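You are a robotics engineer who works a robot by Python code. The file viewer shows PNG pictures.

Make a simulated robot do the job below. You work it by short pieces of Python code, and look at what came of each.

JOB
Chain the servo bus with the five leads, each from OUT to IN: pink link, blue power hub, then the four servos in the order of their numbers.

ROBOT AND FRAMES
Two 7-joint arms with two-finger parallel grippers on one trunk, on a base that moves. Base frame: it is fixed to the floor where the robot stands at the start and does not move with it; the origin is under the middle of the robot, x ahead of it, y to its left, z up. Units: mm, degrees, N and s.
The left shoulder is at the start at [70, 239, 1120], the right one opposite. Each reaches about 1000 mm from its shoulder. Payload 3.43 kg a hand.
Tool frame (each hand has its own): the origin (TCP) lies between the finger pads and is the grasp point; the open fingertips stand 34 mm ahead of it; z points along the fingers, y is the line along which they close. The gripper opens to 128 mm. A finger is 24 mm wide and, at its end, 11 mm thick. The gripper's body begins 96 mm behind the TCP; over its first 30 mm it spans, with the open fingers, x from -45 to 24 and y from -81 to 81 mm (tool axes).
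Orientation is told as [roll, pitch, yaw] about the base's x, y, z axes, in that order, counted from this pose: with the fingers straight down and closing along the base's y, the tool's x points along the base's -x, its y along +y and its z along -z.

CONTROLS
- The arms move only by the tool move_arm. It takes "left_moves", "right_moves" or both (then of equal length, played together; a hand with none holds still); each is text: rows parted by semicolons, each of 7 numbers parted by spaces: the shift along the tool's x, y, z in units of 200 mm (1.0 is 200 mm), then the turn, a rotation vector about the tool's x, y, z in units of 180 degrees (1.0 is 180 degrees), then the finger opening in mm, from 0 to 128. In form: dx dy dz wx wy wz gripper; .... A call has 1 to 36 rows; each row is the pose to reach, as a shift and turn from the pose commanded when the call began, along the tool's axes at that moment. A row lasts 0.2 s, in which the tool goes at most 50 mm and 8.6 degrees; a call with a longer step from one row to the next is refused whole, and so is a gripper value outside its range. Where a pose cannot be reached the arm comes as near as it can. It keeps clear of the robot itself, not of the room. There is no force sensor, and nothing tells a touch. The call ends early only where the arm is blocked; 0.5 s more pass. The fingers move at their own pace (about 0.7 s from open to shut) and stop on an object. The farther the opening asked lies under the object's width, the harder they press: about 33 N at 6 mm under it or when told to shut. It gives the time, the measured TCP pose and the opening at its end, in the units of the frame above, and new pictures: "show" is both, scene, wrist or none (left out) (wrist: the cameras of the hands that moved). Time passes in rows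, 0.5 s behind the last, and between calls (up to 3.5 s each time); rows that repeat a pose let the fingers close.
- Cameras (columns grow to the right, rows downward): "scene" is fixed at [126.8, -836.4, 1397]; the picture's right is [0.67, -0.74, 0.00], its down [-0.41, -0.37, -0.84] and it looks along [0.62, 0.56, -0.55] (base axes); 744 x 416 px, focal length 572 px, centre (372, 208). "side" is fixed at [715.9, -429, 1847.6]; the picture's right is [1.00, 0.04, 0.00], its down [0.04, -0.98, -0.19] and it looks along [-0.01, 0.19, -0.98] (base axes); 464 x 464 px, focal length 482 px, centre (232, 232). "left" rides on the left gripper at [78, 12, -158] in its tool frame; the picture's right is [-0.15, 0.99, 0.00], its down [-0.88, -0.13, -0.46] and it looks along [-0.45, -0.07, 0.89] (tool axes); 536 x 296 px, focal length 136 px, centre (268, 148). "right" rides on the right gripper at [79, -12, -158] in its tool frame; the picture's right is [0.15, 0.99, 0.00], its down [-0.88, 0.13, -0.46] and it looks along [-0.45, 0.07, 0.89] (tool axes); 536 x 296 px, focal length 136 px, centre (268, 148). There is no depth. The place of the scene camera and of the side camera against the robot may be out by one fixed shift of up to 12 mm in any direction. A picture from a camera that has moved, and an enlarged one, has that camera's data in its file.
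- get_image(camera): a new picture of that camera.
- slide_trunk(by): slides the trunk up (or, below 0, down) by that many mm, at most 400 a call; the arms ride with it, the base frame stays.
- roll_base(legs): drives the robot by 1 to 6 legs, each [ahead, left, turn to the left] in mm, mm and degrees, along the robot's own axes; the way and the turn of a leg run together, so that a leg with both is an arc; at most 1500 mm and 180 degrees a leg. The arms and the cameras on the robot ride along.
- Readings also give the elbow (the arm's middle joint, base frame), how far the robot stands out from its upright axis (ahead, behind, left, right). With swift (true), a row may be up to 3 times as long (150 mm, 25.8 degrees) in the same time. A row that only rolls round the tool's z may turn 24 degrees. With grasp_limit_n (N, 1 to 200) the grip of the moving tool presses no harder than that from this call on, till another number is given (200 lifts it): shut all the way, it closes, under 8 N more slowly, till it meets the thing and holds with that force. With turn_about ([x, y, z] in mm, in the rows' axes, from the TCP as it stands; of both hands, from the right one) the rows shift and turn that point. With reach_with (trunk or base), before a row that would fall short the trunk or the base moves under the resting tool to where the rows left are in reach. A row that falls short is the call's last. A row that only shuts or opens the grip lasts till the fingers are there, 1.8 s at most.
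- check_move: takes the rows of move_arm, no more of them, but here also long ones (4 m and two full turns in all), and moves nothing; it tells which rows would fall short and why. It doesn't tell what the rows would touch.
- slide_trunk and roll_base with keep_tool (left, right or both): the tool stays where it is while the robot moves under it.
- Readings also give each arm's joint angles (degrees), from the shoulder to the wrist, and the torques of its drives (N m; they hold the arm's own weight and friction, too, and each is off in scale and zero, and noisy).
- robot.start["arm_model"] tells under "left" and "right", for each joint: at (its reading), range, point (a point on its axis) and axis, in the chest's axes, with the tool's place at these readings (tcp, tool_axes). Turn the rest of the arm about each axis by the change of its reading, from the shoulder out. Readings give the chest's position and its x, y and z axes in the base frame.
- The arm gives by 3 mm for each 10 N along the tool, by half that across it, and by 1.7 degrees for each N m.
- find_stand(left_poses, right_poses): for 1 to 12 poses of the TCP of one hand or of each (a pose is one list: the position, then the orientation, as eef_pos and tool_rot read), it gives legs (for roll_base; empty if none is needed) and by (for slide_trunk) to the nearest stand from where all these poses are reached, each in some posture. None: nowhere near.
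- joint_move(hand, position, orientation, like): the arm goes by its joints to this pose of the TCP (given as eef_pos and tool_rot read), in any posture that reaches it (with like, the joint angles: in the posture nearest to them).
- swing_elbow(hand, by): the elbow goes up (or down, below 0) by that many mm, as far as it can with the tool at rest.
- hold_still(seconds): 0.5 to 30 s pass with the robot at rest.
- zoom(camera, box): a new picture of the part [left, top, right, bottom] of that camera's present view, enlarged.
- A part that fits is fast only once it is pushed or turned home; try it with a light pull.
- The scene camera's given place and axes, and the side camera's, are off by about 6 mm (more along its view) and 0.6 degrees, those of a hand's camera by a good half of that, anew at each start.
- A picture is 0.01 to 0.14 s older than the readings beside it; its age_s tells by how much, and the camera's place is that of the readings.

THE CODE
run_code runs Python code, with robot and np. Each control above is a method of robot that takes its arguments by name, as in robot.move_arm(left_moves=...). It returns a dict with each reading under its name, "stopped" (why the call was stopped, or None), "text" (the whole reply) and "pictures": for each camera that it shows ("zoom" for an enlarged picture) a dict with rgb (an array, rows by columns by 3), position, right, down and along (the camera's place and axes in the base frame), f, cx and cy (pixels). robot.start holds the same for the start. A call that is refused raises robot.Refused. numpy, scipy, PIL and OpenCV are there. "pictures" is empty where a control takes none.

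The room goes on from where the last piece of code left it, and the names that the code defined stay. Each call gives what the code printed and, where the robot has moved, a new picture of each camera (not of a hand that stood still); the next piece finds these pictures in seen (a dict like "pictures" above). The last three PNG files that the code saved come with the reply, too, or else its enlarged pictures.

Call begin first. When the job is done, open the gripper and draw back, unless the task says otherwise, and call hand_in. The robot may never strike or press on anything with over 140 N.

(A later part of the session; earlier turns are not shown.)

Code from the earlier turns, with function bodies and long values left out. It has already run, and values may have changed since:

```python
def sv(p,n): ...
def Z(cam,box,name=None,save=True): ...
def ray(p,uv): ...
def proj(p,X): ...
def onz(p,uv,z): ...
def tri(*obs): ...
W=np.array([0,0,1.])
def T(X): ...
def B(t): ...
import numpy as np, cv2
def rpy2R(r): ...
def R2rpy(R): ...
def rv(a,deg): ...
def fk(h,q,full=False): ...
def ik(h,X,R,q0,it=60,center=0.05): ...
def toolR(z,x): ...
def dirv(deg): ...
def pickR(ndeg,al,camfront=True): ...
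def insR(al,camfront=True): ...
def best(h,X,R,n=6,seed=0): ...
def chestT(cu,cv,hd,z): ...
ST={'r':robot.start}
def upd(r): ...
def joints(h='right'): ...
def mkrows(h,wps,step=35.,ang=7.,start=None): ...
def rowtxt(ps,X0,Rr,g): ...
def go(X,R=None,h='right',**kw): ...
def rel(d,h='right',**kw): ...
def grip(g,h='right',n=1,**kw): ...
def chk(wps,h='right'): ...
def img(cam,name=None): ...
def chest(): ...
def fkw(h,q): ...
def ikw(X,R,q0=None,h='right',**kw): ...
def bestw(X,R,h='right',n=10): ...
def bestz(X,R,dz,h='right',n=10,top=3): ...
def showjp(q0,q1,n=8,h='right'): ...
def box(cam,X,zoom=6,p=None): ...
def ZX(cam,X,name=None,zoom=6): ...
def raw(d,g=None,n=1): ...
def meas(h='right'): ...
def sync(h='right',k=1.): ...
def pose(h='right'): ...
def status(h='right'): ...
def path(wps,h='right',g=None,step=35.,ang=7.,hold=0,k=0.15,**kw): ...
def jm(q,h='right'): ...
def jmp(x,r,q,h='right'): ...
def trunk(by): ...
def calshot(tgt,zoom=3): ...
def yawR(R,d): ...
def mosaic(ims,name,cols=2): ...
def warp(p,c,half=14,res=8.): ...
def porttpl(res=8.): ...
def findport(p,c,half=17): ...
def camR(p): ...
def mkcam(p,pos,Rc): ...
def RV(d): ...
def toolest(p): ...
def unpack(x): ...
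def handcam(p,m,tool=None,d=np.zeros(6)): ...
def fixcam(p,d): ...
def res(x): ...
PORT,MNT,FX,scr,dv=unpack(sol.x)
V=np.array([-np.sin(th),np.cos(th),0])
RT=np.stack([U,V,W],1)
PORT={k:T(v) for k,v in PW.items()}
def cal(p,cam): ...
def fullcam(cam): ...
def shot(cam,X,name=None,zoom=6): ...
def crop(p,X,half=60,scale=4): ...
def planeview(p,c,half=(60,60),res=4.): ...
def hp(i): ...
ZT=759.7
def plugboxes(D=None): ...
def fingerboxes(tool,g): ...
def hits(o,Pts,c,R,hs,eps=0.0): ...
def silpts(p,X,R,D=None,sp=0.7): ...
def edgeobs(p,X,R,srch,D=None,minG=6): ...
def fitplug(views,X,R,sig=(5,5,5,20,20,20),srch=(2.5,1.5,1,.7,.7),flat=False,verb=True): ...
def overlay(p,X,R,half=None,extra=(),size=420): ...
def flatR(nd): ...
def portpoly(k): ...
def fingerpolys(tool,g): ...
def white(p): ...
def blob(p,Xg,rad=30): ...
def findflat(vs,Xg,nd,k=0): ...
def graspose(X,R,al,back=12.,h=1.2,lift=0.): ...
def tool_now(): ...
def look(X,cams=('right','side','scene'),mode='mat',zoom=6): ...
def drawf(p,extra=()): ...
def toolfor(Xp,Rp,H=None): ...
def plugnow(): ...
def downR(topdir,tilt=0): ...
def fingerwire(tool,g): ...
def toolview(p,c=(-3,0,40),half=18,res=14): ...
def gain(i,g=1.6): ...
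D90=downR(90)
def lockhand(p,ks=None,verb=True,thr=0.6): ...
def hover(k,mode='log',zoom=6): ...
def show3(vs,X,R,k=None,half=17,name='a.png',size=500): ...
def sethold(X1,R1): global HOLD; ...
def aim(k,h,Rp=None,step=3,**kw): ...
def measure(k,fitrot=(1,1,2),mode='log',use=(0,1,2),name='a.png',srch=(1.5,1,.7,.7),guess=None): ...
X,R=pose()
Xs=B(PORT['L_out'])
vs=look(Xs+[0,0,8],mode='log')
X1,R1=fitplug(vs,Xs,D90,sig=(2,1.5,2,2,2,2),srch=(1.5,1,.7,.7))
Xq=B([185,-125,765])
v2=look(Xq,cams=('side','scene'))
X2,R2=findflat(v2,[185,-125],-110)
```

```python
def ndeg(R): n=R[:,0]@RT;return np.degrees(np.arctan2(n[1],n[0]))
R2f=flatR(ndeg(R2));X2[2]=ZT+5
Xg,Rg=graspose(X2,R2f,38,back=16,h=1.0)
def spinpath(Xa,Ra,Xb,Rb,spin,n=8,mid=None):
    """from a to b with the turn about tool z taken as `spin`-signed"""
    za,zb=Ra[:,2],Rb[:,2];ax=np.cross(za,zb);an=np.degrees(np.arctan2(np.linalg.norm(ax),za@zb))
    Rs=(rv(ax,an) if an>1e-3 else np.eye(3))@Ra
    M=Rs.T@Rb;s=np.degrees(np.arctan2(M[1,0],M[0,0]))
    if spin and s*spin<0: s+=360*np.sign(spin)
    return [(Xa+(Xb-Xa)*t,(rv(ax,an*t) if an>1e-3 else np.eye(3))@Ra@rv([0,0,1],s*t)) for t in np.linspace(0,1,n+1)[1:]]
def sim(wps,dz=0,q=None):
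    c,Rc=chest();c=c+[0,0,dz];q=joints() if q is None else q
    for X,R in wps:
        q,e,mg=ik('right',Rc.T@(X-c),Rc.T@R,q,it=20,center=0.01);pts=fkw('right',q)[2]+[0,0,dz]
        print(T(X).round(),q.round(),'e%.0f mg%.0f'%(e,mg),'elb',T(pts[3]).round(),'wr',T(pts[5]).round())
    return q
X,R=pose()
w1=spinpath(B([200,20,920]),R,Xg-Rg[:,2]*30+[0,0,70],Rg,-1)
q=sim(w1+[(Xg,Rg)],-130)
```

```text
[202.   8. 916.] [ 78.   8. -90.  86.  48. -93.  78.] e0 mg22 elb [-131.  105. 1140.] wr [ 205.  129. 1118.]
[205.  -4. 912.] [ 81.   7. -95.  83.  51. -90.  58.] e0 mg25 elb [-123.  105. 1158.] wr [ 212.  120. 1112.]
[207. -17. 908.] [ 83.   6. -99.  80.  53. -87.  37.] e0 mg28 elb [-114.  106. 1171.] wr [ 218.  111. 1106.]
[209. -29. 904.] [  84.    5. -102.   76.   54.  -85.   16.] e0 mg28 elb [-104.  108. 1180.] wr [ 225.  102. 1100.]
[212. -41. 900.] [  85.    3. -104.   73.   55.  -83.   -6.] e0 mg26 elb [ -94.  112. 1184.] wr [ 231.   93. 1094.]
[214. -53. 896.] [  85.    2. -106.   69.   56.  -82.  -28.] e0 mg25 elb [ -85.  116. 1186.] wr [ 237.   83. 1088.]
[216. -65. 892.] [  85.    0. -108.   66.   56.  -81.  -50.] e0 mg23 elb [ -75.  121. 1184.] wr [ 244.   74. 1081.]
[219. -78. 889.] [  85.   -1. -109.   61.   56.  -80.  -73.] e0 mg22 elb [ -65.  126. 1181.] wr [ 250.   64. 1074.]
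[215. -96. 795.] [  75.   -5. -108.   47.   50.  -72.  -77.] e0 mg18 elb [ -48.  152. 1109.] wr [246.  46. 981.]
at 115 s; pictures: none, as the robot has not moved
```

```python
X,R=pose();go(B([200,40,930]),R,g=36)
def trunk_keep(by):
    r=upd(robot.slide_trunk(by=by,keep_tool='right'));sync('right',0.5);sync('left');return r
trunk_keep(-130);status()
X,R=pose()
w1=spinpath(X,R,Xg+[0,0,95],Rg,-1);chk(w1+[(Xg,Rg)])
path(w1,ang=8);status()
go(Xg+[0,0,25],Rg,step=15);status()
vs=look(X2);X3,R3=fitplug(vs[:1],X2,R2f,flat=True,srch=(3,2,1.5,1,.7,.7))
mosaic([drawf(p) for p in vs]+[overlay(vs[0],X3,R3)],'a.png')
```

```text
r t 118.8 T [199.52  39.22 930.43] err [-0.38 -0.55  0.47] [-0.05  0.02 -0.02] z [ 0.01 -0.5  -0.86] g 35.6 q [  75.    9.  -85.   92.   46. -100.  100.] elb [-139.  109. 1127.]
every row is in reach
r t 124.1 T [214.63 -95.34 889.79] err [-0.05  1.14 -0.49] [ 0.08 -0.02  0.15] z [-0.13 -0.6  -0.79] g 35.6 q [  90.   -3. -118.   60.   65.  -73.  -72.] elb [ -58.  128. 1209.]
r t 125.7 T [214.67 -95.54 819.64] err [ 0.16  0.01 -1.34] [ 0.08 -0.02  0.06] z [-0.13 -0.6  -0.79] g 35.6 q [  82.   -5. -120.   52.   61.  -69.  -72.] elb [ -45.  143. 1153.]
plug [ 207.   -122.26  764.78] n [-0.21 -0.98 -0.  ] w [ 0.98 -0.21  0.01]  right:110/0.17/-0.10
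at 126 s; pictures: scene, right, left, side, a.png
```

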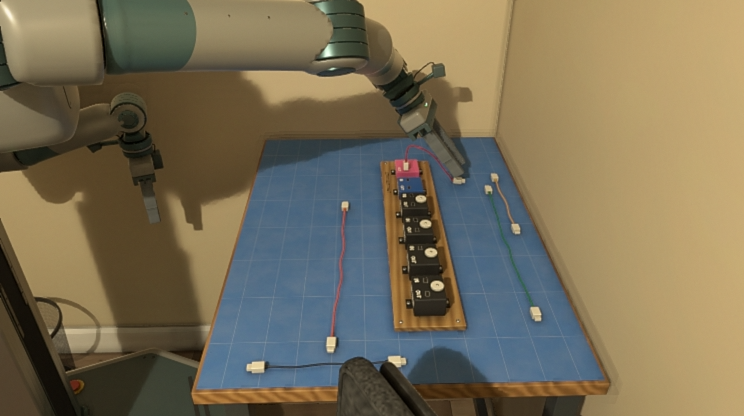

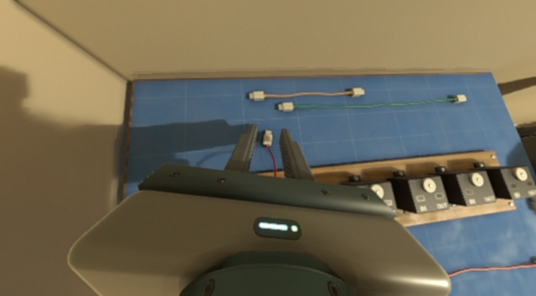

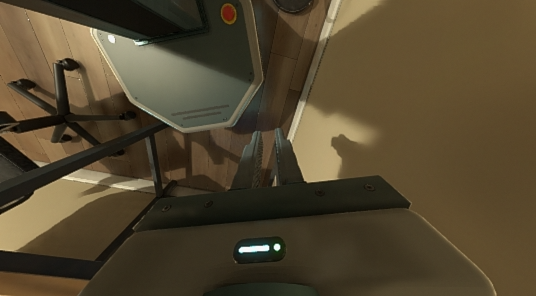

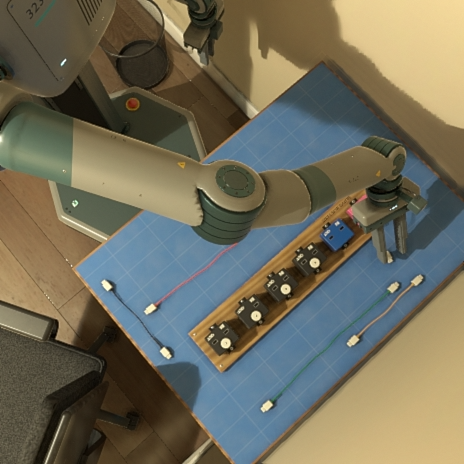

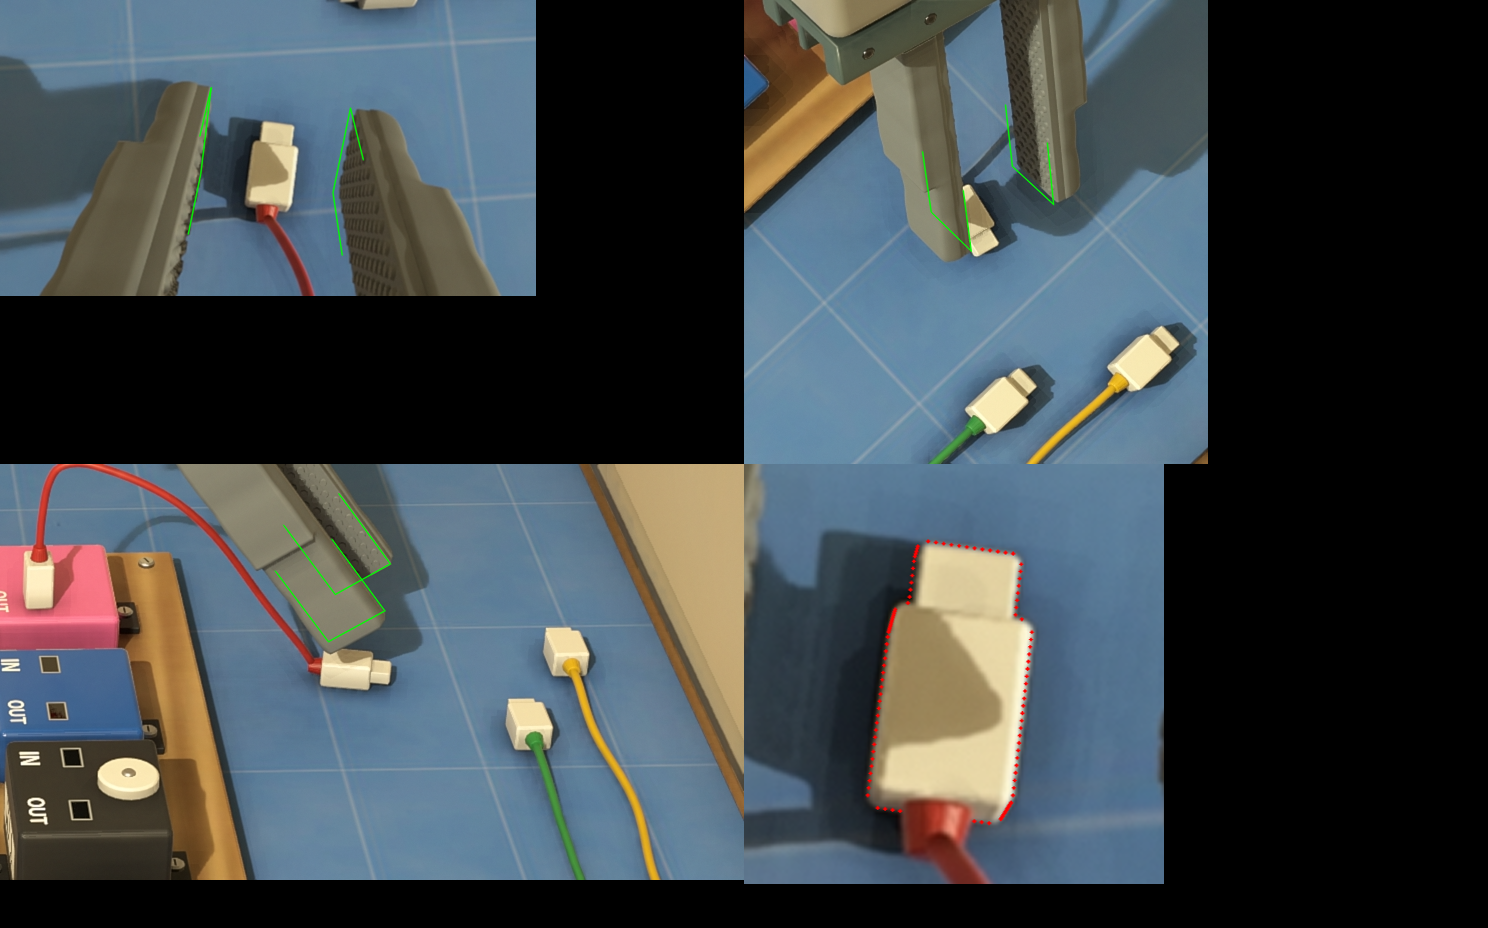

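```python
def cmask(p,col):
    h=cv2.cvtColor(p['rgb'],cv2.COLOR_RGB2HSV).astype(int);H,S,Vv=h[...,0],h[...,1],h[...,2]
    if col=='red': return ((H<6)|(H>176))&(S>165)&(Vv>40)
    if col=='yel': return (H>16)&(H<28)&(S>190)&(Vv>90)
    if col=='grn': return (H>45)&(H<75)&(S>120)&(Vv>30)
    if col=='org': return (H>5)&(H<14)&(S>190)&(Vv>90)
def cable3d(pa,pb,col,d0,d1,n=25):
    ma=cmask(pa,col).astype(np.uint8);mb=cv2.distanceTransform(cmask(pb,col).astype(np.uint8),cv2.DIST_L2,3)
    da=cv2.distanceTransform(ma,cv2.DIST_L2,3);sk=(da>=cv2.dilate(da,np.ones((3,3))))&(da>1.2)
    y,x=np.nonzero(sk);out=[];last=[]
    for uv in np.stack([x,y],1)+.5:
        if any(np.linalg.norm(uv-l)<14 for l in last): continue
        last.append(uv);o,d=ray(pa,uv);Pw=o+np.arange(d0,d1,.3)[:,None]*d;m=(proj(pb,Pw)-.5).astype(np.float32)
        s=cv2.remap(mb,m[None,:,0],m[None,:,1],cv2.INTER_LINEAR)[0]
        if s.max()>1.2: out.append(Pw[s.argmax()])
    return np.array(out)
a=shot('right',X2+V*30+W*30,zoom=3.5);b=shot('scene',X2+V*55+W*40)
C=cable3d(a,b,'red',100,260)
for c in C: print(T(c),' tool at grasp:',Rg.T@(c-Xg))
mosaic([a['rgb'],b['rgb']],'a.png')
```

```text
[ 212.31 -102.9   766.68]  tool at grasp: [-11.3    0.67  26.95]
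[208.63 -90.86 781.26]  tool at grasp: [-10.95   6.88   8.73]
[207.35 -83.49 791.13]  tool at grasp: [-10.32   9.74  -3.3 ]
[207.05 -75.45 802.23]  tool at grasp: [ -9.62  11.78 -16.84]
[207.68 -69.25 810.83]  tool at grasp: [ -9.2   12.52 -27.43]
[208.9  -63.72 818.03]  tool at grasp: [ -9.23  12.54 -36.59]
[209.57 -58.61 823.96]  tool at grasp: [ -9.63  13.   -44.42]
[210.39 -53.89 828.48]  tool at grasp: [-10.61  13.23 -50.94]
at 126 s; pictures: a.png
```

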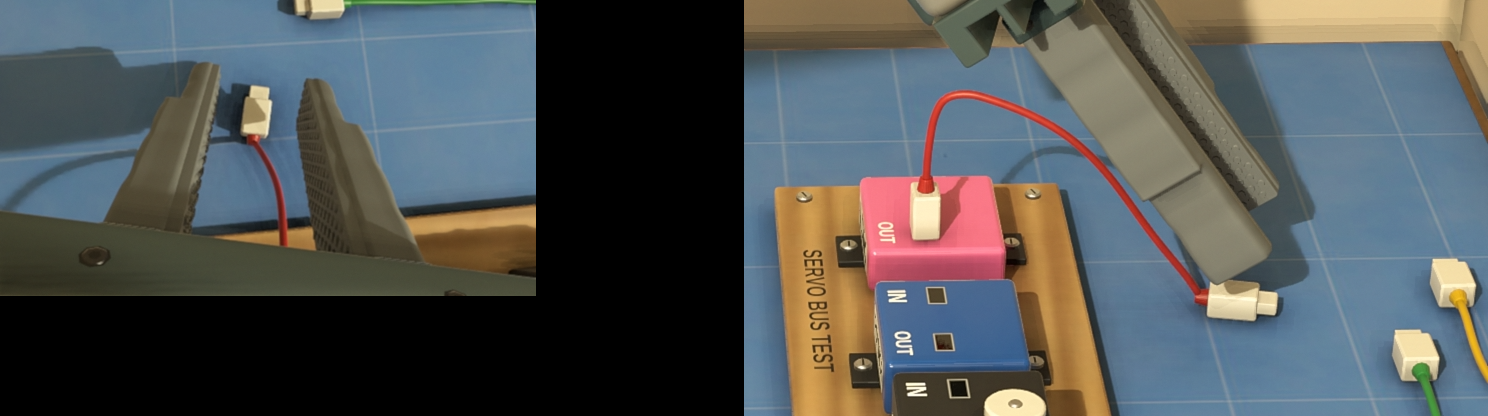

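```python
MNT=MNT.copy();MNT[1]-=0.6
Xg,Rg=graspose(X2+RT@[-0.7,0,0],R2f,38,back=16.3,h=1.0)
go(Xg+[0,0,4],Rg,step=6);status()
vs=look(X2);X3,R3=fitplug(vs[:1],X2,R2f,flat=True,srch=(3,2,1.5,1,.7,.7))
ims=[overlay(p,X3,R3,half=25,extra=fingerwire(p['tl'],p['g']),size=500) for p in vs];mosaic(ims,'a.png',3)
```

```text
r t 127.0 T [214.36 -95.   798.75] err [ 2.04  1.41 -0.75] [ 0.08 -0.02  0.06] z [-0.13 -0.6  -0.79] g 35.6 q [  80.   -6. -120.   49.   60.  -68.  -72.] elb [ -41.  149. 1139.]
plug [ 207.32 -122.99  764.79] n [-0.2  -0.98 -0.  ] w [ 0.98 -0.2   0.02]  right:108/0.17/-0.14
at 127 s; pictures: scene, right, side, a.png
```

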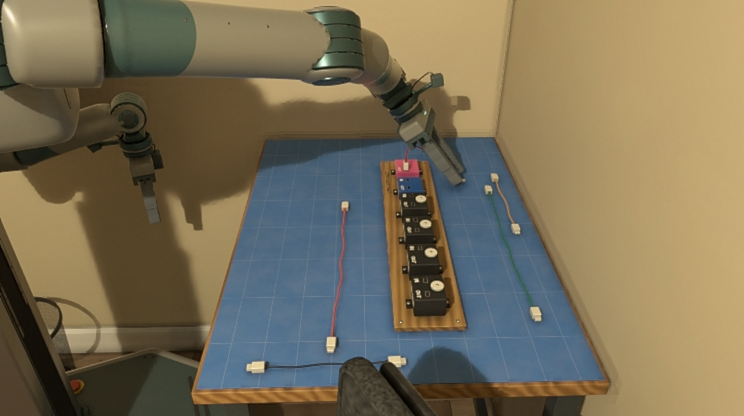

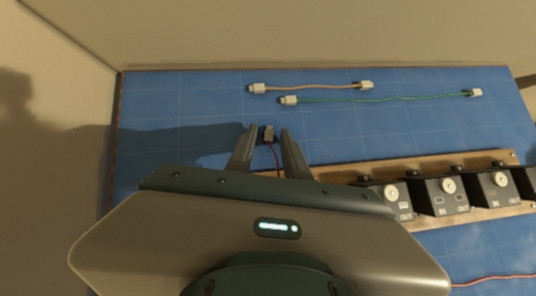

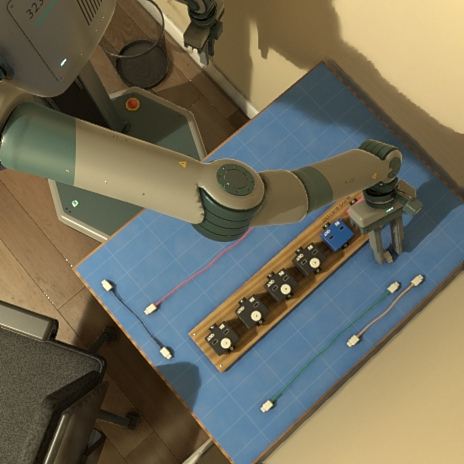

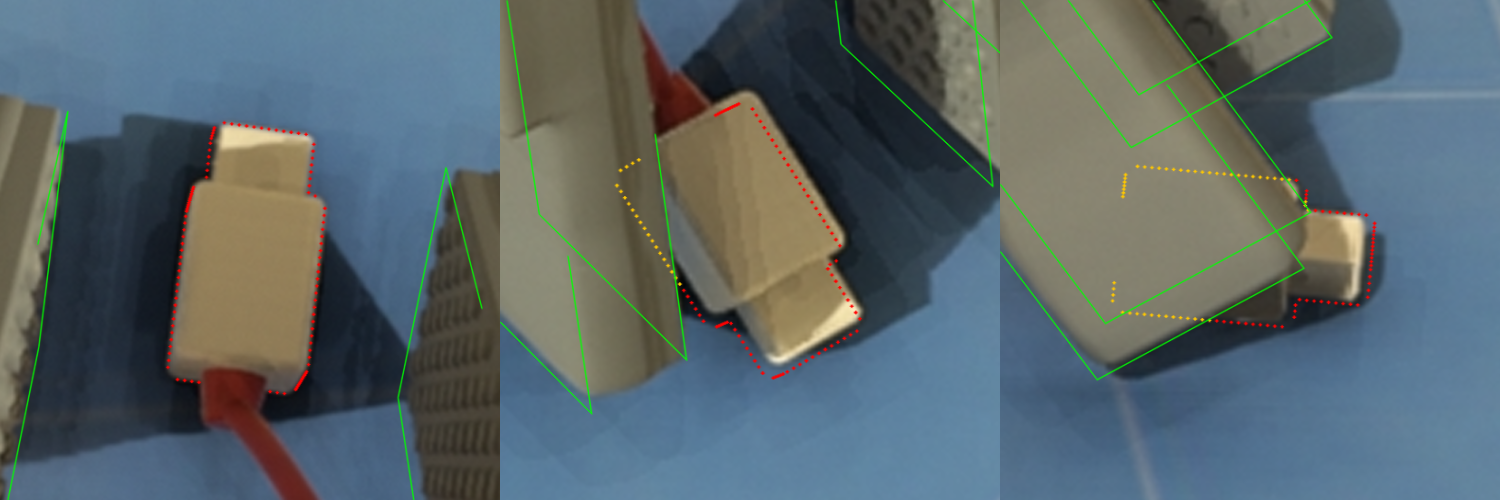

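```python
go(Xg,Rg,step=3);grip(18);grip(0);status()
Xt,Rt=pose();t=Rt.T@(X2-Xt);t[1]=0
Rh=Rt.T@R2f;HOLD=(t,Rh);print(HOLD)
rel([0,6,22],step=6);status()
Xp,Rp=plugnow();vs=look(Xp)
X1,R1=fitplug(vs,Xp,Rp,sig=(2,1.5,2,1,5,1),srch=(2,1.5,1,.7,.7));print(T(Xp))
show3(vs,X1,R1)
b=shot('scene',X2+V*55+W*40,'b')
```

```text
r t 129.2 T [213.89 -95.25 795.  ] err [-0.93  0.38  0.7 ] [0.1  0.07 0.09] z [-0.13 -0.6  -0.79] g 12.2 q [  80.   -6. -121.   49.   61.  -67.  -72.] elb [ -39.  151. 1140.]
(array([ 3.1 ,  0.  , 40.87]), array([[ 0.79,  0.  ,  0.62],
       [ 0.  , -1.  , -0.  ],
       [ 0.62,  0.  , -0.79]]))
r t 130.5 T [213.81 -89.24 816.97] err [-0.49  0.1  -0.17] [ 0.07 -0.01  0.13] z [-0.13 -0.6  -0.79] g 12.2 q [  82.   -5. -120.   53.   61.  -69.  -70.] elb [ -47.  143. 1159.]
plug [ 207.06 -117.62  786.9 ] n [-0.23 -0.97  0.01] w [ 0.97 -0.23 -0.  ]  right:37/0.41/-0.08 side:39/0.20/-0.01 scene:51/0.07/-0.02
[ 207.81 -116.16  786.66]
at 131 s; pictures: scene, right, side, a.png, b.png
```

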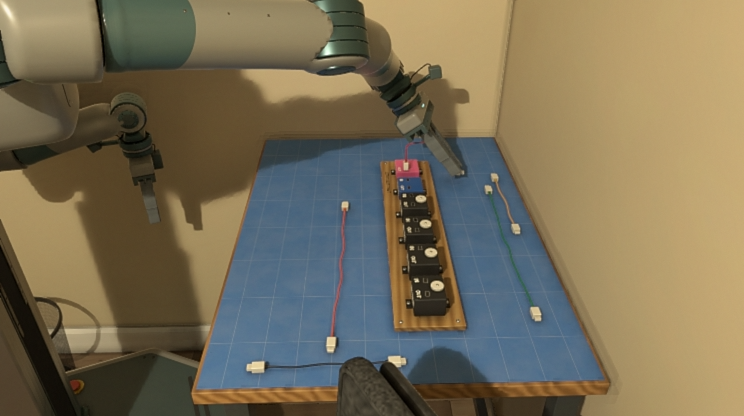

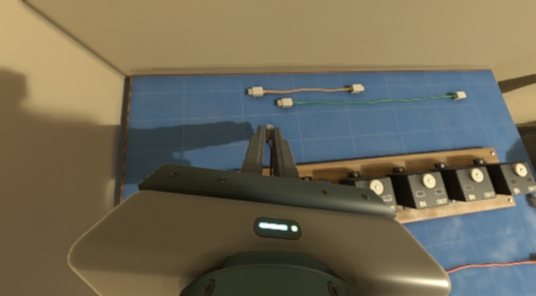

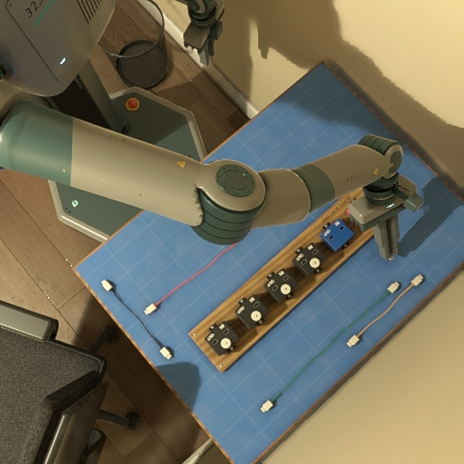

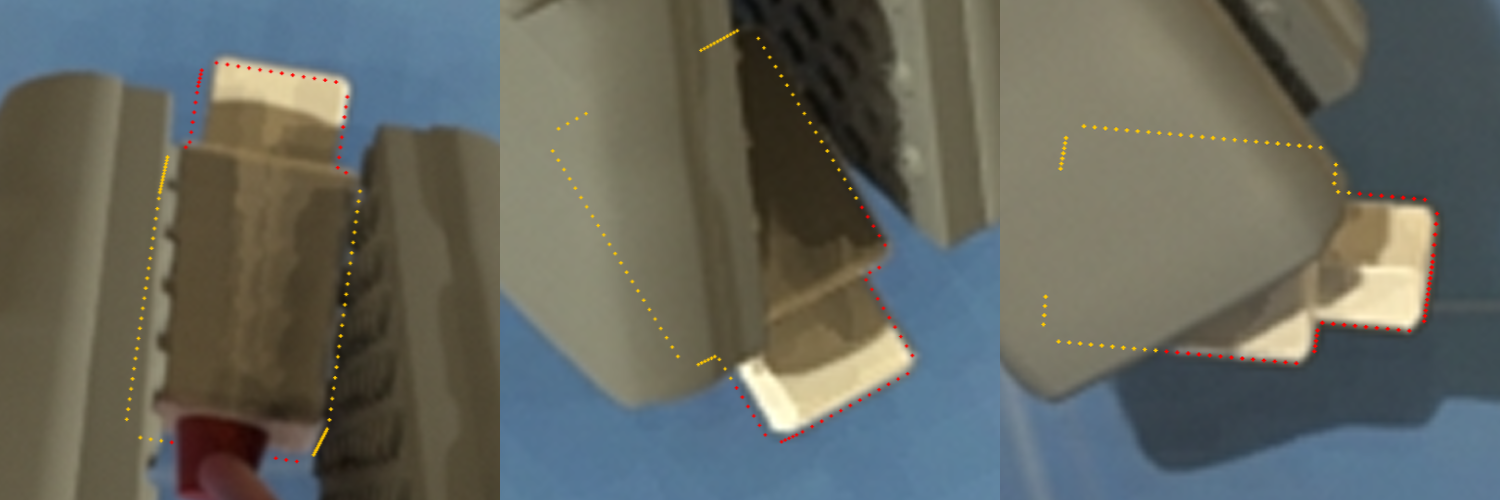

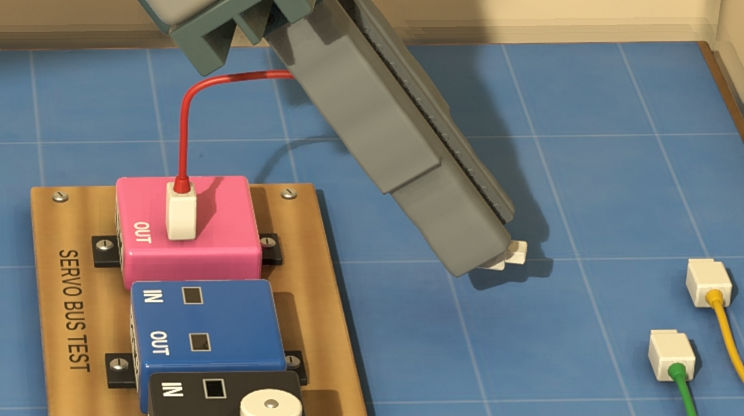

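```python
sethold(X1,R1);HOLD=(HOLD[0],Rh)
def carry(pts,Rp_end,spin,n=3):
    X,R=pose();Xp,Rp=plugnow();Xe,Re=toolfor(B(pts[-1]),Rp_end)
    N=len(pts)*n;Rs=[r for x,r in spinpath(X,R,Xe,Re,spin,N)]
    pp=np.array([T(Xp)]+list(pts),float);out=[]
    for i,Rk in enumerate(Rs):
        s=(i+1)/n;p=np.array([np.interp(s,range(len(pp)),pp[:,j]) for j in range(3)]);out.append((B(p)-Rk@HOLD[0],Rk))
    return out
wps=carry([[190,-108,815],[160,-85,835],[143,-45,840],[152,0,830]],D90,+1)
sim(wps[2::3]);chk(wps)
ims=[]
for i in range(4):
    path(wps[3*i:3*i+3],ang=5,step=10);ims.append(shot('scene',B([190,-50,830]),zoom=5)['rgb'])
status();mosaic(ims,'a.png')
```

```text
[198. -79. 844.] [  81.    1. -112.   66.   49.  -76.  -24.] e0 mg24 elb [ -85.  122. 1157.] wr [ 222.   75. 1022.]
[167. -57. 865.] [  78.    9. -103.   81.   36.  -86.   21.] e0 mg29 elb [-139.  106. 1135.] wr [ 183.  109. 1032.]
[147. -16. 870.] [ 69.  13. -94.  93.  23. -97.  62.] e0 mg18 elb [-175.  113. 1082.] wr [ 155.  160. 1027.]
[152.  30. 859.] [  57.   12.  -84.   98.    6. -104.   97.] e0 mg11 elb [-180.  152. 1003.] wr [ 152.  216. 1004.]
every row is in reach
r t 140.0 T [151.63  30.01 859.09] err [ 0.2  -0.34 -0.49] [-0.16 -0.07  0.14] z [ 0.   -0.79 -0.62] g 12.2 q [  62.   12.  -91.   99.   12. -104.  104.] elb [-174.  135. 1033.]
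at 140 s; pictures: scene, right, side, a.png
```

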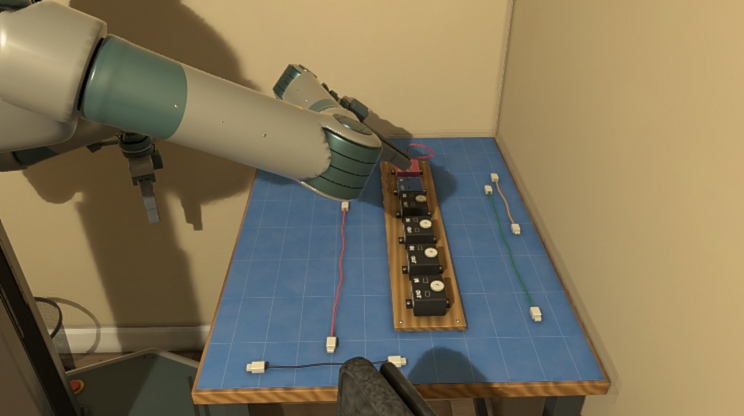

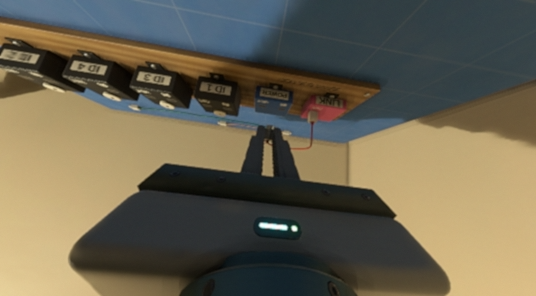

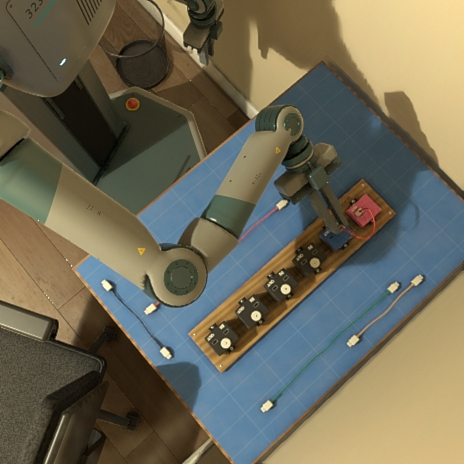

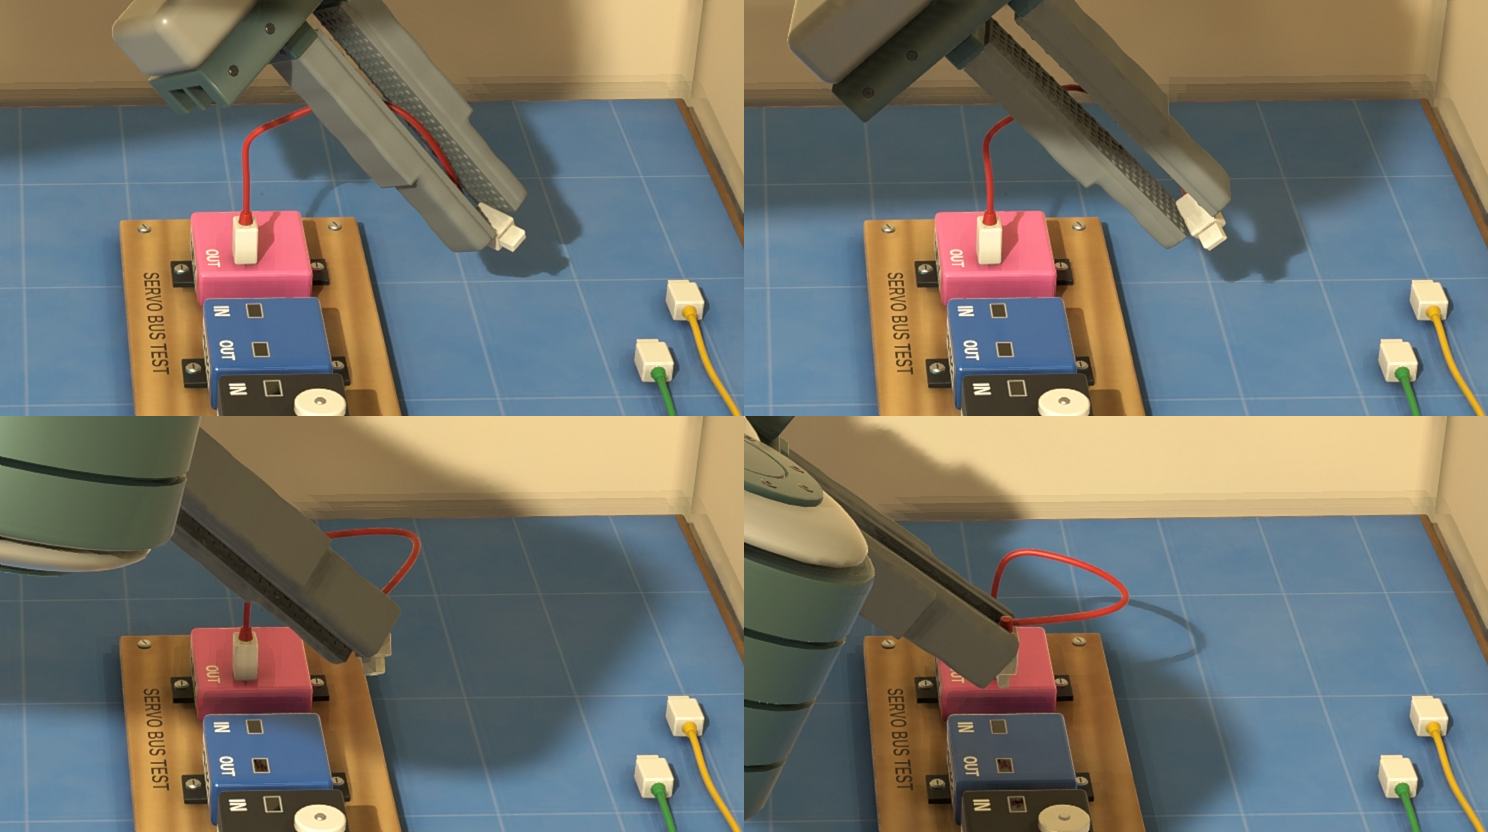

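```python
trunk_keep(70);aim('H_in',22,step=8);aim('H_in',12);status()
X1,R1=measure('H_in',fitrot=(1,1,3),srch=(2.5,1.5,1,.7,.7))
```

```text
r t 144.3 T [169.68  30.07 832.87] err [ 1.31  0.17 -0.37] [-0.18  0.04 -0.09] z [-0.   -0.79 -0.62] g 12.2 q [ 56.   8. -94.  86.   6. -95. 107.] elb [-155.  165. 1056.]
lock [('H_out', 0.79), ('H_in', 0.6)] tool-cmd [ 2.23  0.06 -0.48] res 0.129
plug [171.11   0.89 803.73] n [-0.01 -0.   -1.  ] w [-1.    0.01  0.01]  right:12/0.04/-0.04 side:32/0.19/-0.19 scene:47/0.16/-0.09
cmd [-0. -0. 12.] offset [ 1.03  0.89 12.04] tip [0.97 0.88 5.04] tq [23.55, -4.57, 7.14, 4.42, -0.87, -0.19, 0.09]
at 144 s; pictures: scene, right, left, side, a.png
```

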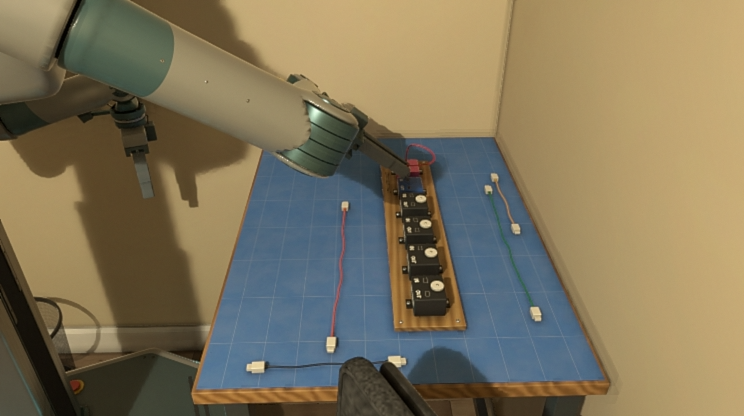

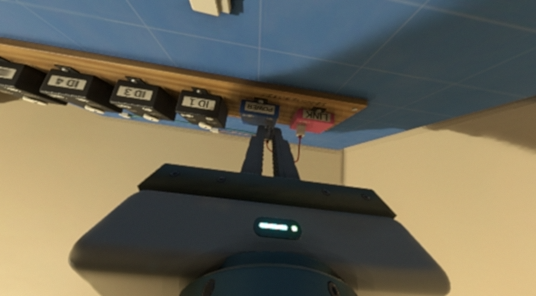

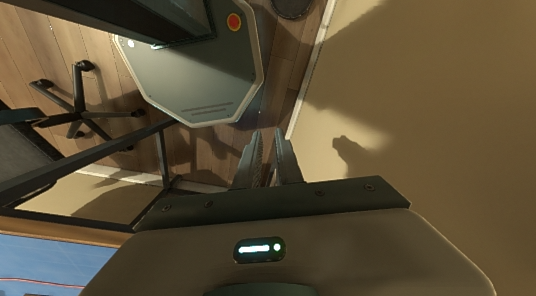

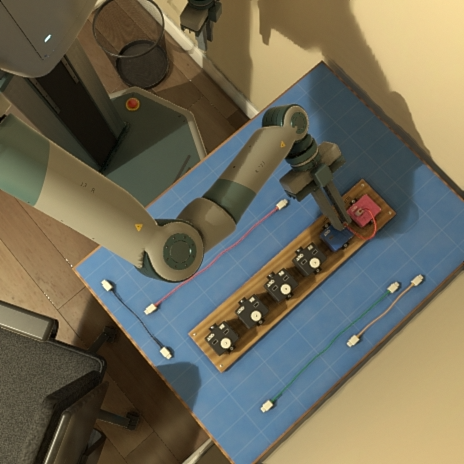

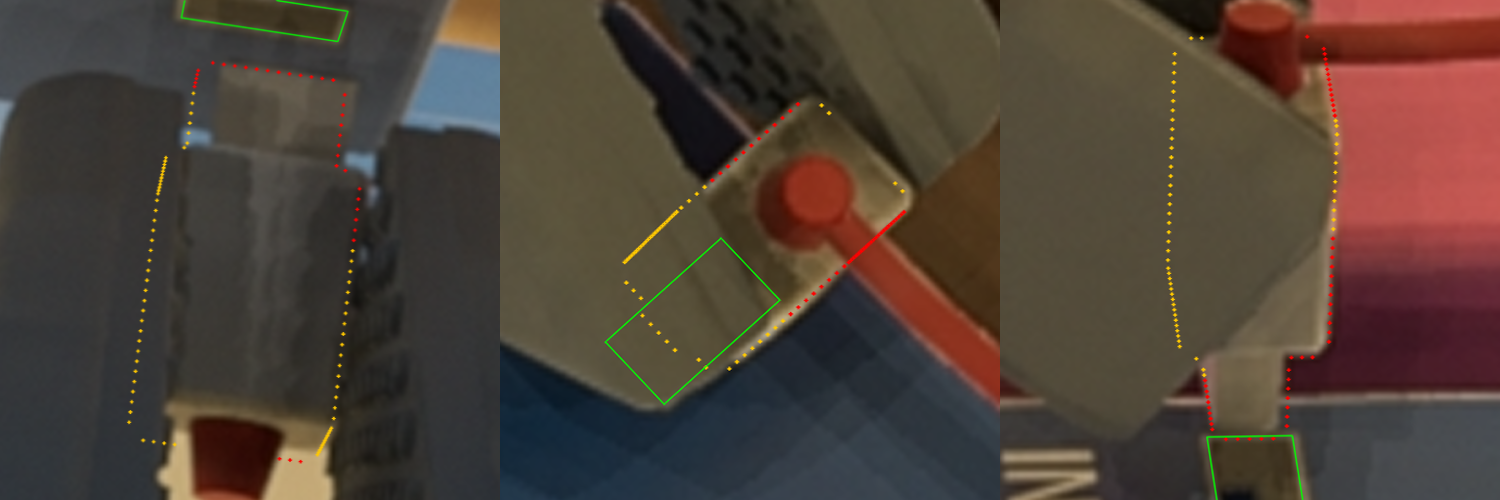

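```python
lib7=r'''
def rect(p,c,ax,ay,half=(12,12),res=20):
    a1=(np.arange(int(2*half[0]*res))-half[0]*res+.5)/res;a2=(np.arange(int(2*half[1]*res))-half[1]*res+.5)/res
    xx,yy=np.meshgrid(a1,a2)
    m=proj(p,B(np.asarray(c,float)+xx[...,None]*np.array(ax,float)+yy[...,None]*np.array(ay,float))).astype(np.float32)-0.5
    return cv2.remap(p['rgb'],m[...,0],m[...,1],cv2.INTER_CUBIC)
def stretch(i):
    g=i.astype(float);lo,hi=np.percentile(g,1),np.percentile(g,99);return np.clip((g-lo)/(hi-lo)*255,0,255).astype(np.uint8)
def ticks(i,xs,ys,half=12,res=20):
    i=i.copy();n=i.shape[0]
    for x in xs:
        X=int(round((x+half)*res))
        for y in range(0,n,10): i[y:y+3,X]=(0,255,0)
    for y in ys:
        Y=int(round((y+half)*res))
        for x in range(0,n,10): i[Y,x:x+3]=(0,255,255)
    return i
def rects(vs,k,h,name='b.png',off=(0,0)):
    """hand: x=u, plane on nose front; scene: x=-v, plane on nose side; side: x=u,y=-v at plug top. lines = ideal nose/body at height h"""
    c=PORT[k]+[0,0,h]
    a=ticks(stretch(rect(vs[0],c+[0,2.5+off[1],0],[1,0,0],[0,0,-1])),[-5,5],[0,7])
    b=ticks(stretch(rect(vs[2],c+[-5+off[0],0,0],[0,-1,0],[0,0,-1])),[-2.5,2.5,5],[0,7])
    d=ticks(stretch(rect(vs[1],c+[0,0,18],[1,0,0],[0,-1,0])),[-6.5,0,6.5],[-5,0,5])
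    mosaic([a,d,b],name,3)
'''
open('lib7.py','w').write(lib7);exec(lib7)
sethold(X1+RT@[0.7,0,0],R1);HOLD=(HOLD[0],Rh);aim('H_in',9)
X1,R1=measure('H_in',fitrot=(.5,.5,1));rects(ST['vs'],'H_in',9)
```

```text
lock [('H_out', 0.76)] tool-cmd [ 2.8  -0.04  0.46] res 0.078
plug [170.06  -0.25 801.69] n [ 0. -0. -1.] w [-1. -0. -0.]  right:6/0.11/-0.06 side:32/0.16/-0.16 scene:47/0.15/-0.09
cmd [0. 0. 9.] offset [-0.02 -0.25 10.  ] tip [-0.01 -0.26  3.  ] tq [23.4, -4.39, 7.11, 3.85, -0.92, -0.19, 0.07]
at 145 s; pictures: scene, side, a.png, b.png
```

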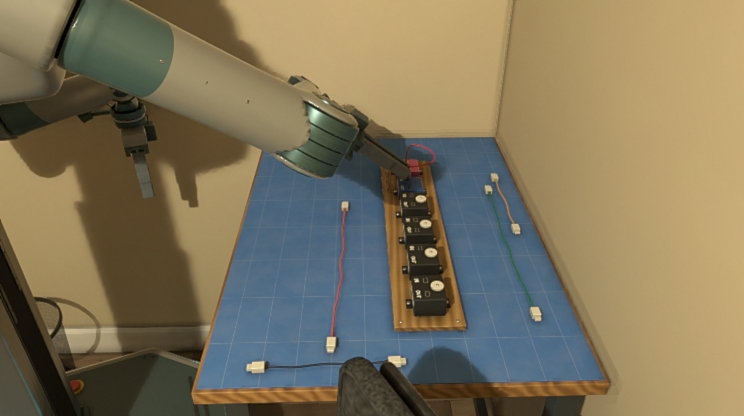

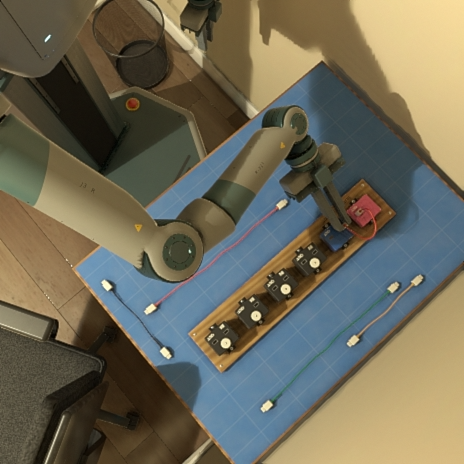

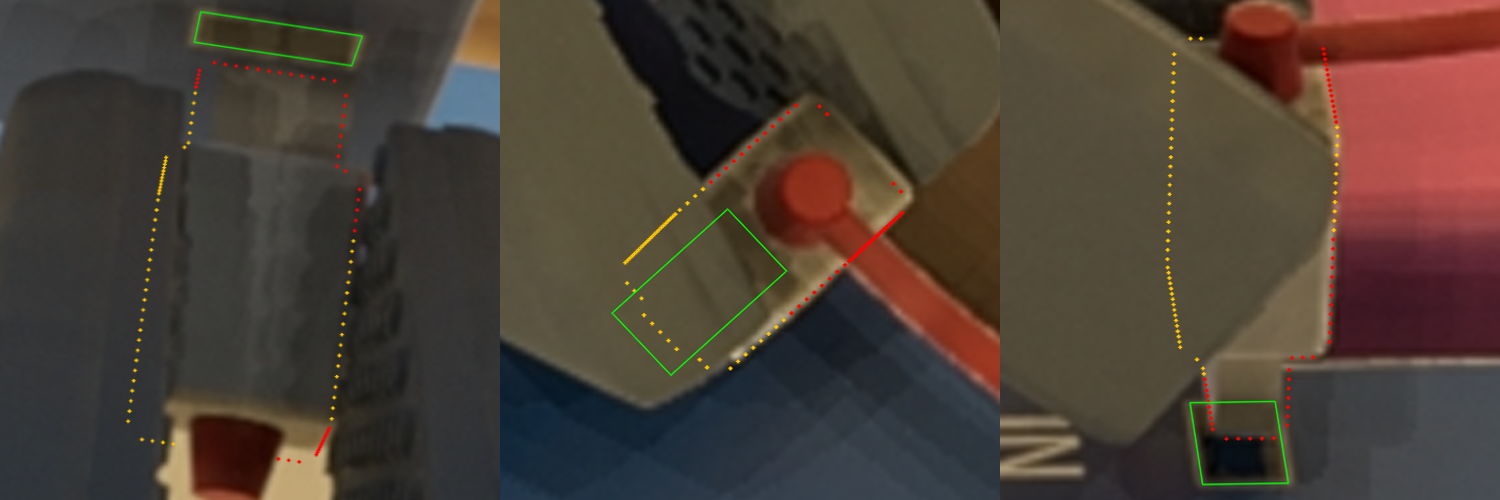

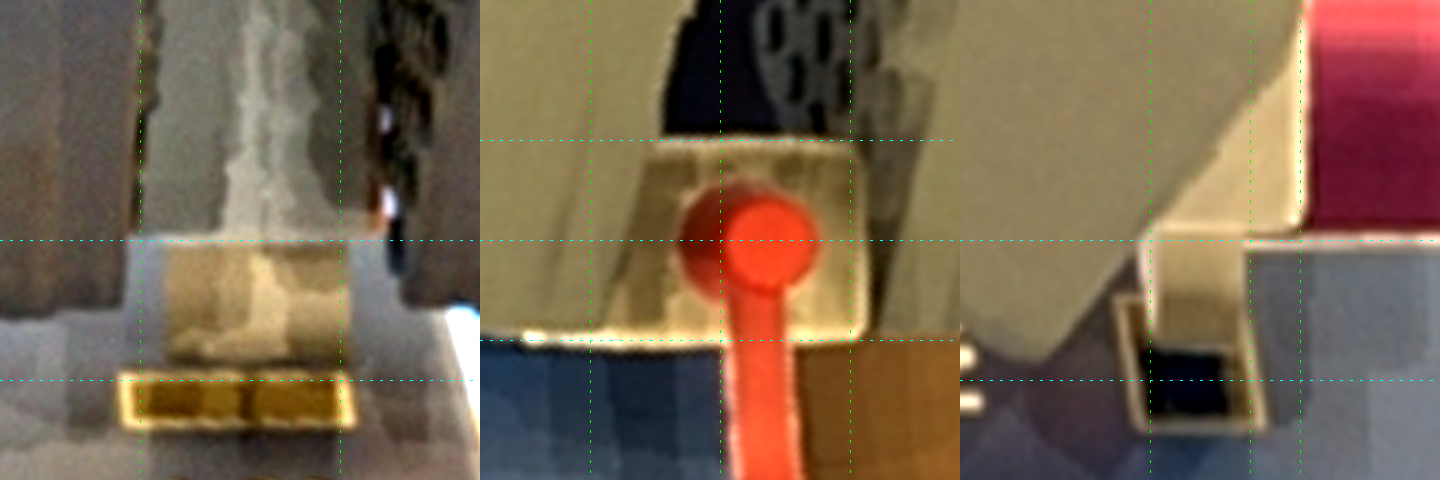

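```python
sethold(B(PORT['H_in']+[0.8,0,10]),D90);aim('H_in',8)
vs,_,_=hover('H_in');rects(vs,'H_in',8)
```

```text
lock [('H_out', 0.73)] tool-cmd [ 2.49 -0.47  0.44] res 0.06
at 146 s; pictures: scene, side, b.png
```

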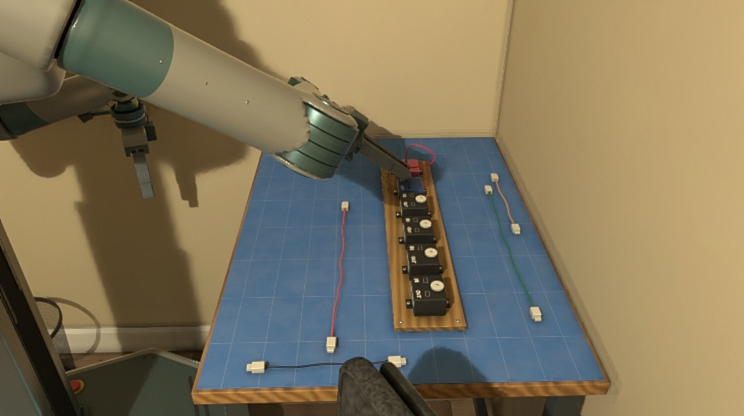

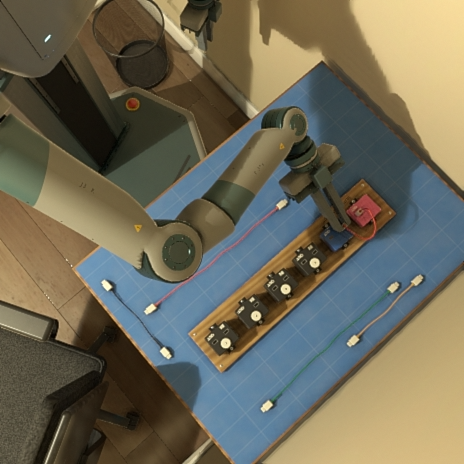

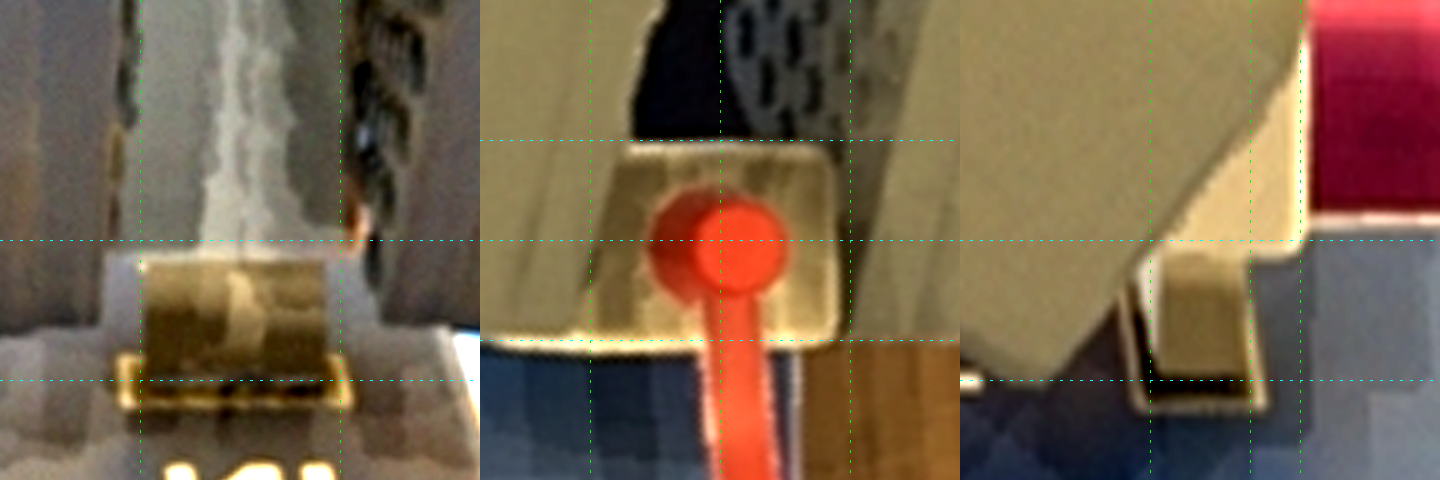

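```python
rel([0.1,0.1,-4],step=1,k=0)
vs,_,_=hover('H_in');rects(vs,'H_in',5,'a.png');status();print(ST['r']['right_joint torques'])
rel([0,0,-5],step=1,k=0)
vs,_,_=hover('H_in');rects(vs,'H_in',2,'b.png');status();print(ST['r']['right_joint torques'])
```

```text
lock [('H_out', 0.67)] tool-cmd [ 2.7  -0.72  2.3 ] res 0.066
r t 146.8 T [167.25  29.28 823.83] err [2.28 0.14 2.37] [ 0.02  0.1  -0.17] z [-0.   -0.79 -0.62] g 12.2 q [ 56.   8. -95.  84.   6. -94. 107.] elb [-156.  169. 1055.]
[20.15, -3.76, 6.65, 3.39, 0.08, 0.15, 0.11]
no ports
r t 148.0 T [167.25  29.28 818.83] err [0.62 1.3  4.67] [-0.19 -0.02 -0.12] z [-0.   -0.79 -0.62] g 12.2 q [ 55.   8. -95.  84.   6. -93. 107.] elb [-155.  166. 1054.]
[17.84, -3.55, 4.6, 3.31, 1.05, 0.43, 0.0]
at 148 s; pictures: scene, right, side, a.png, b.png
```

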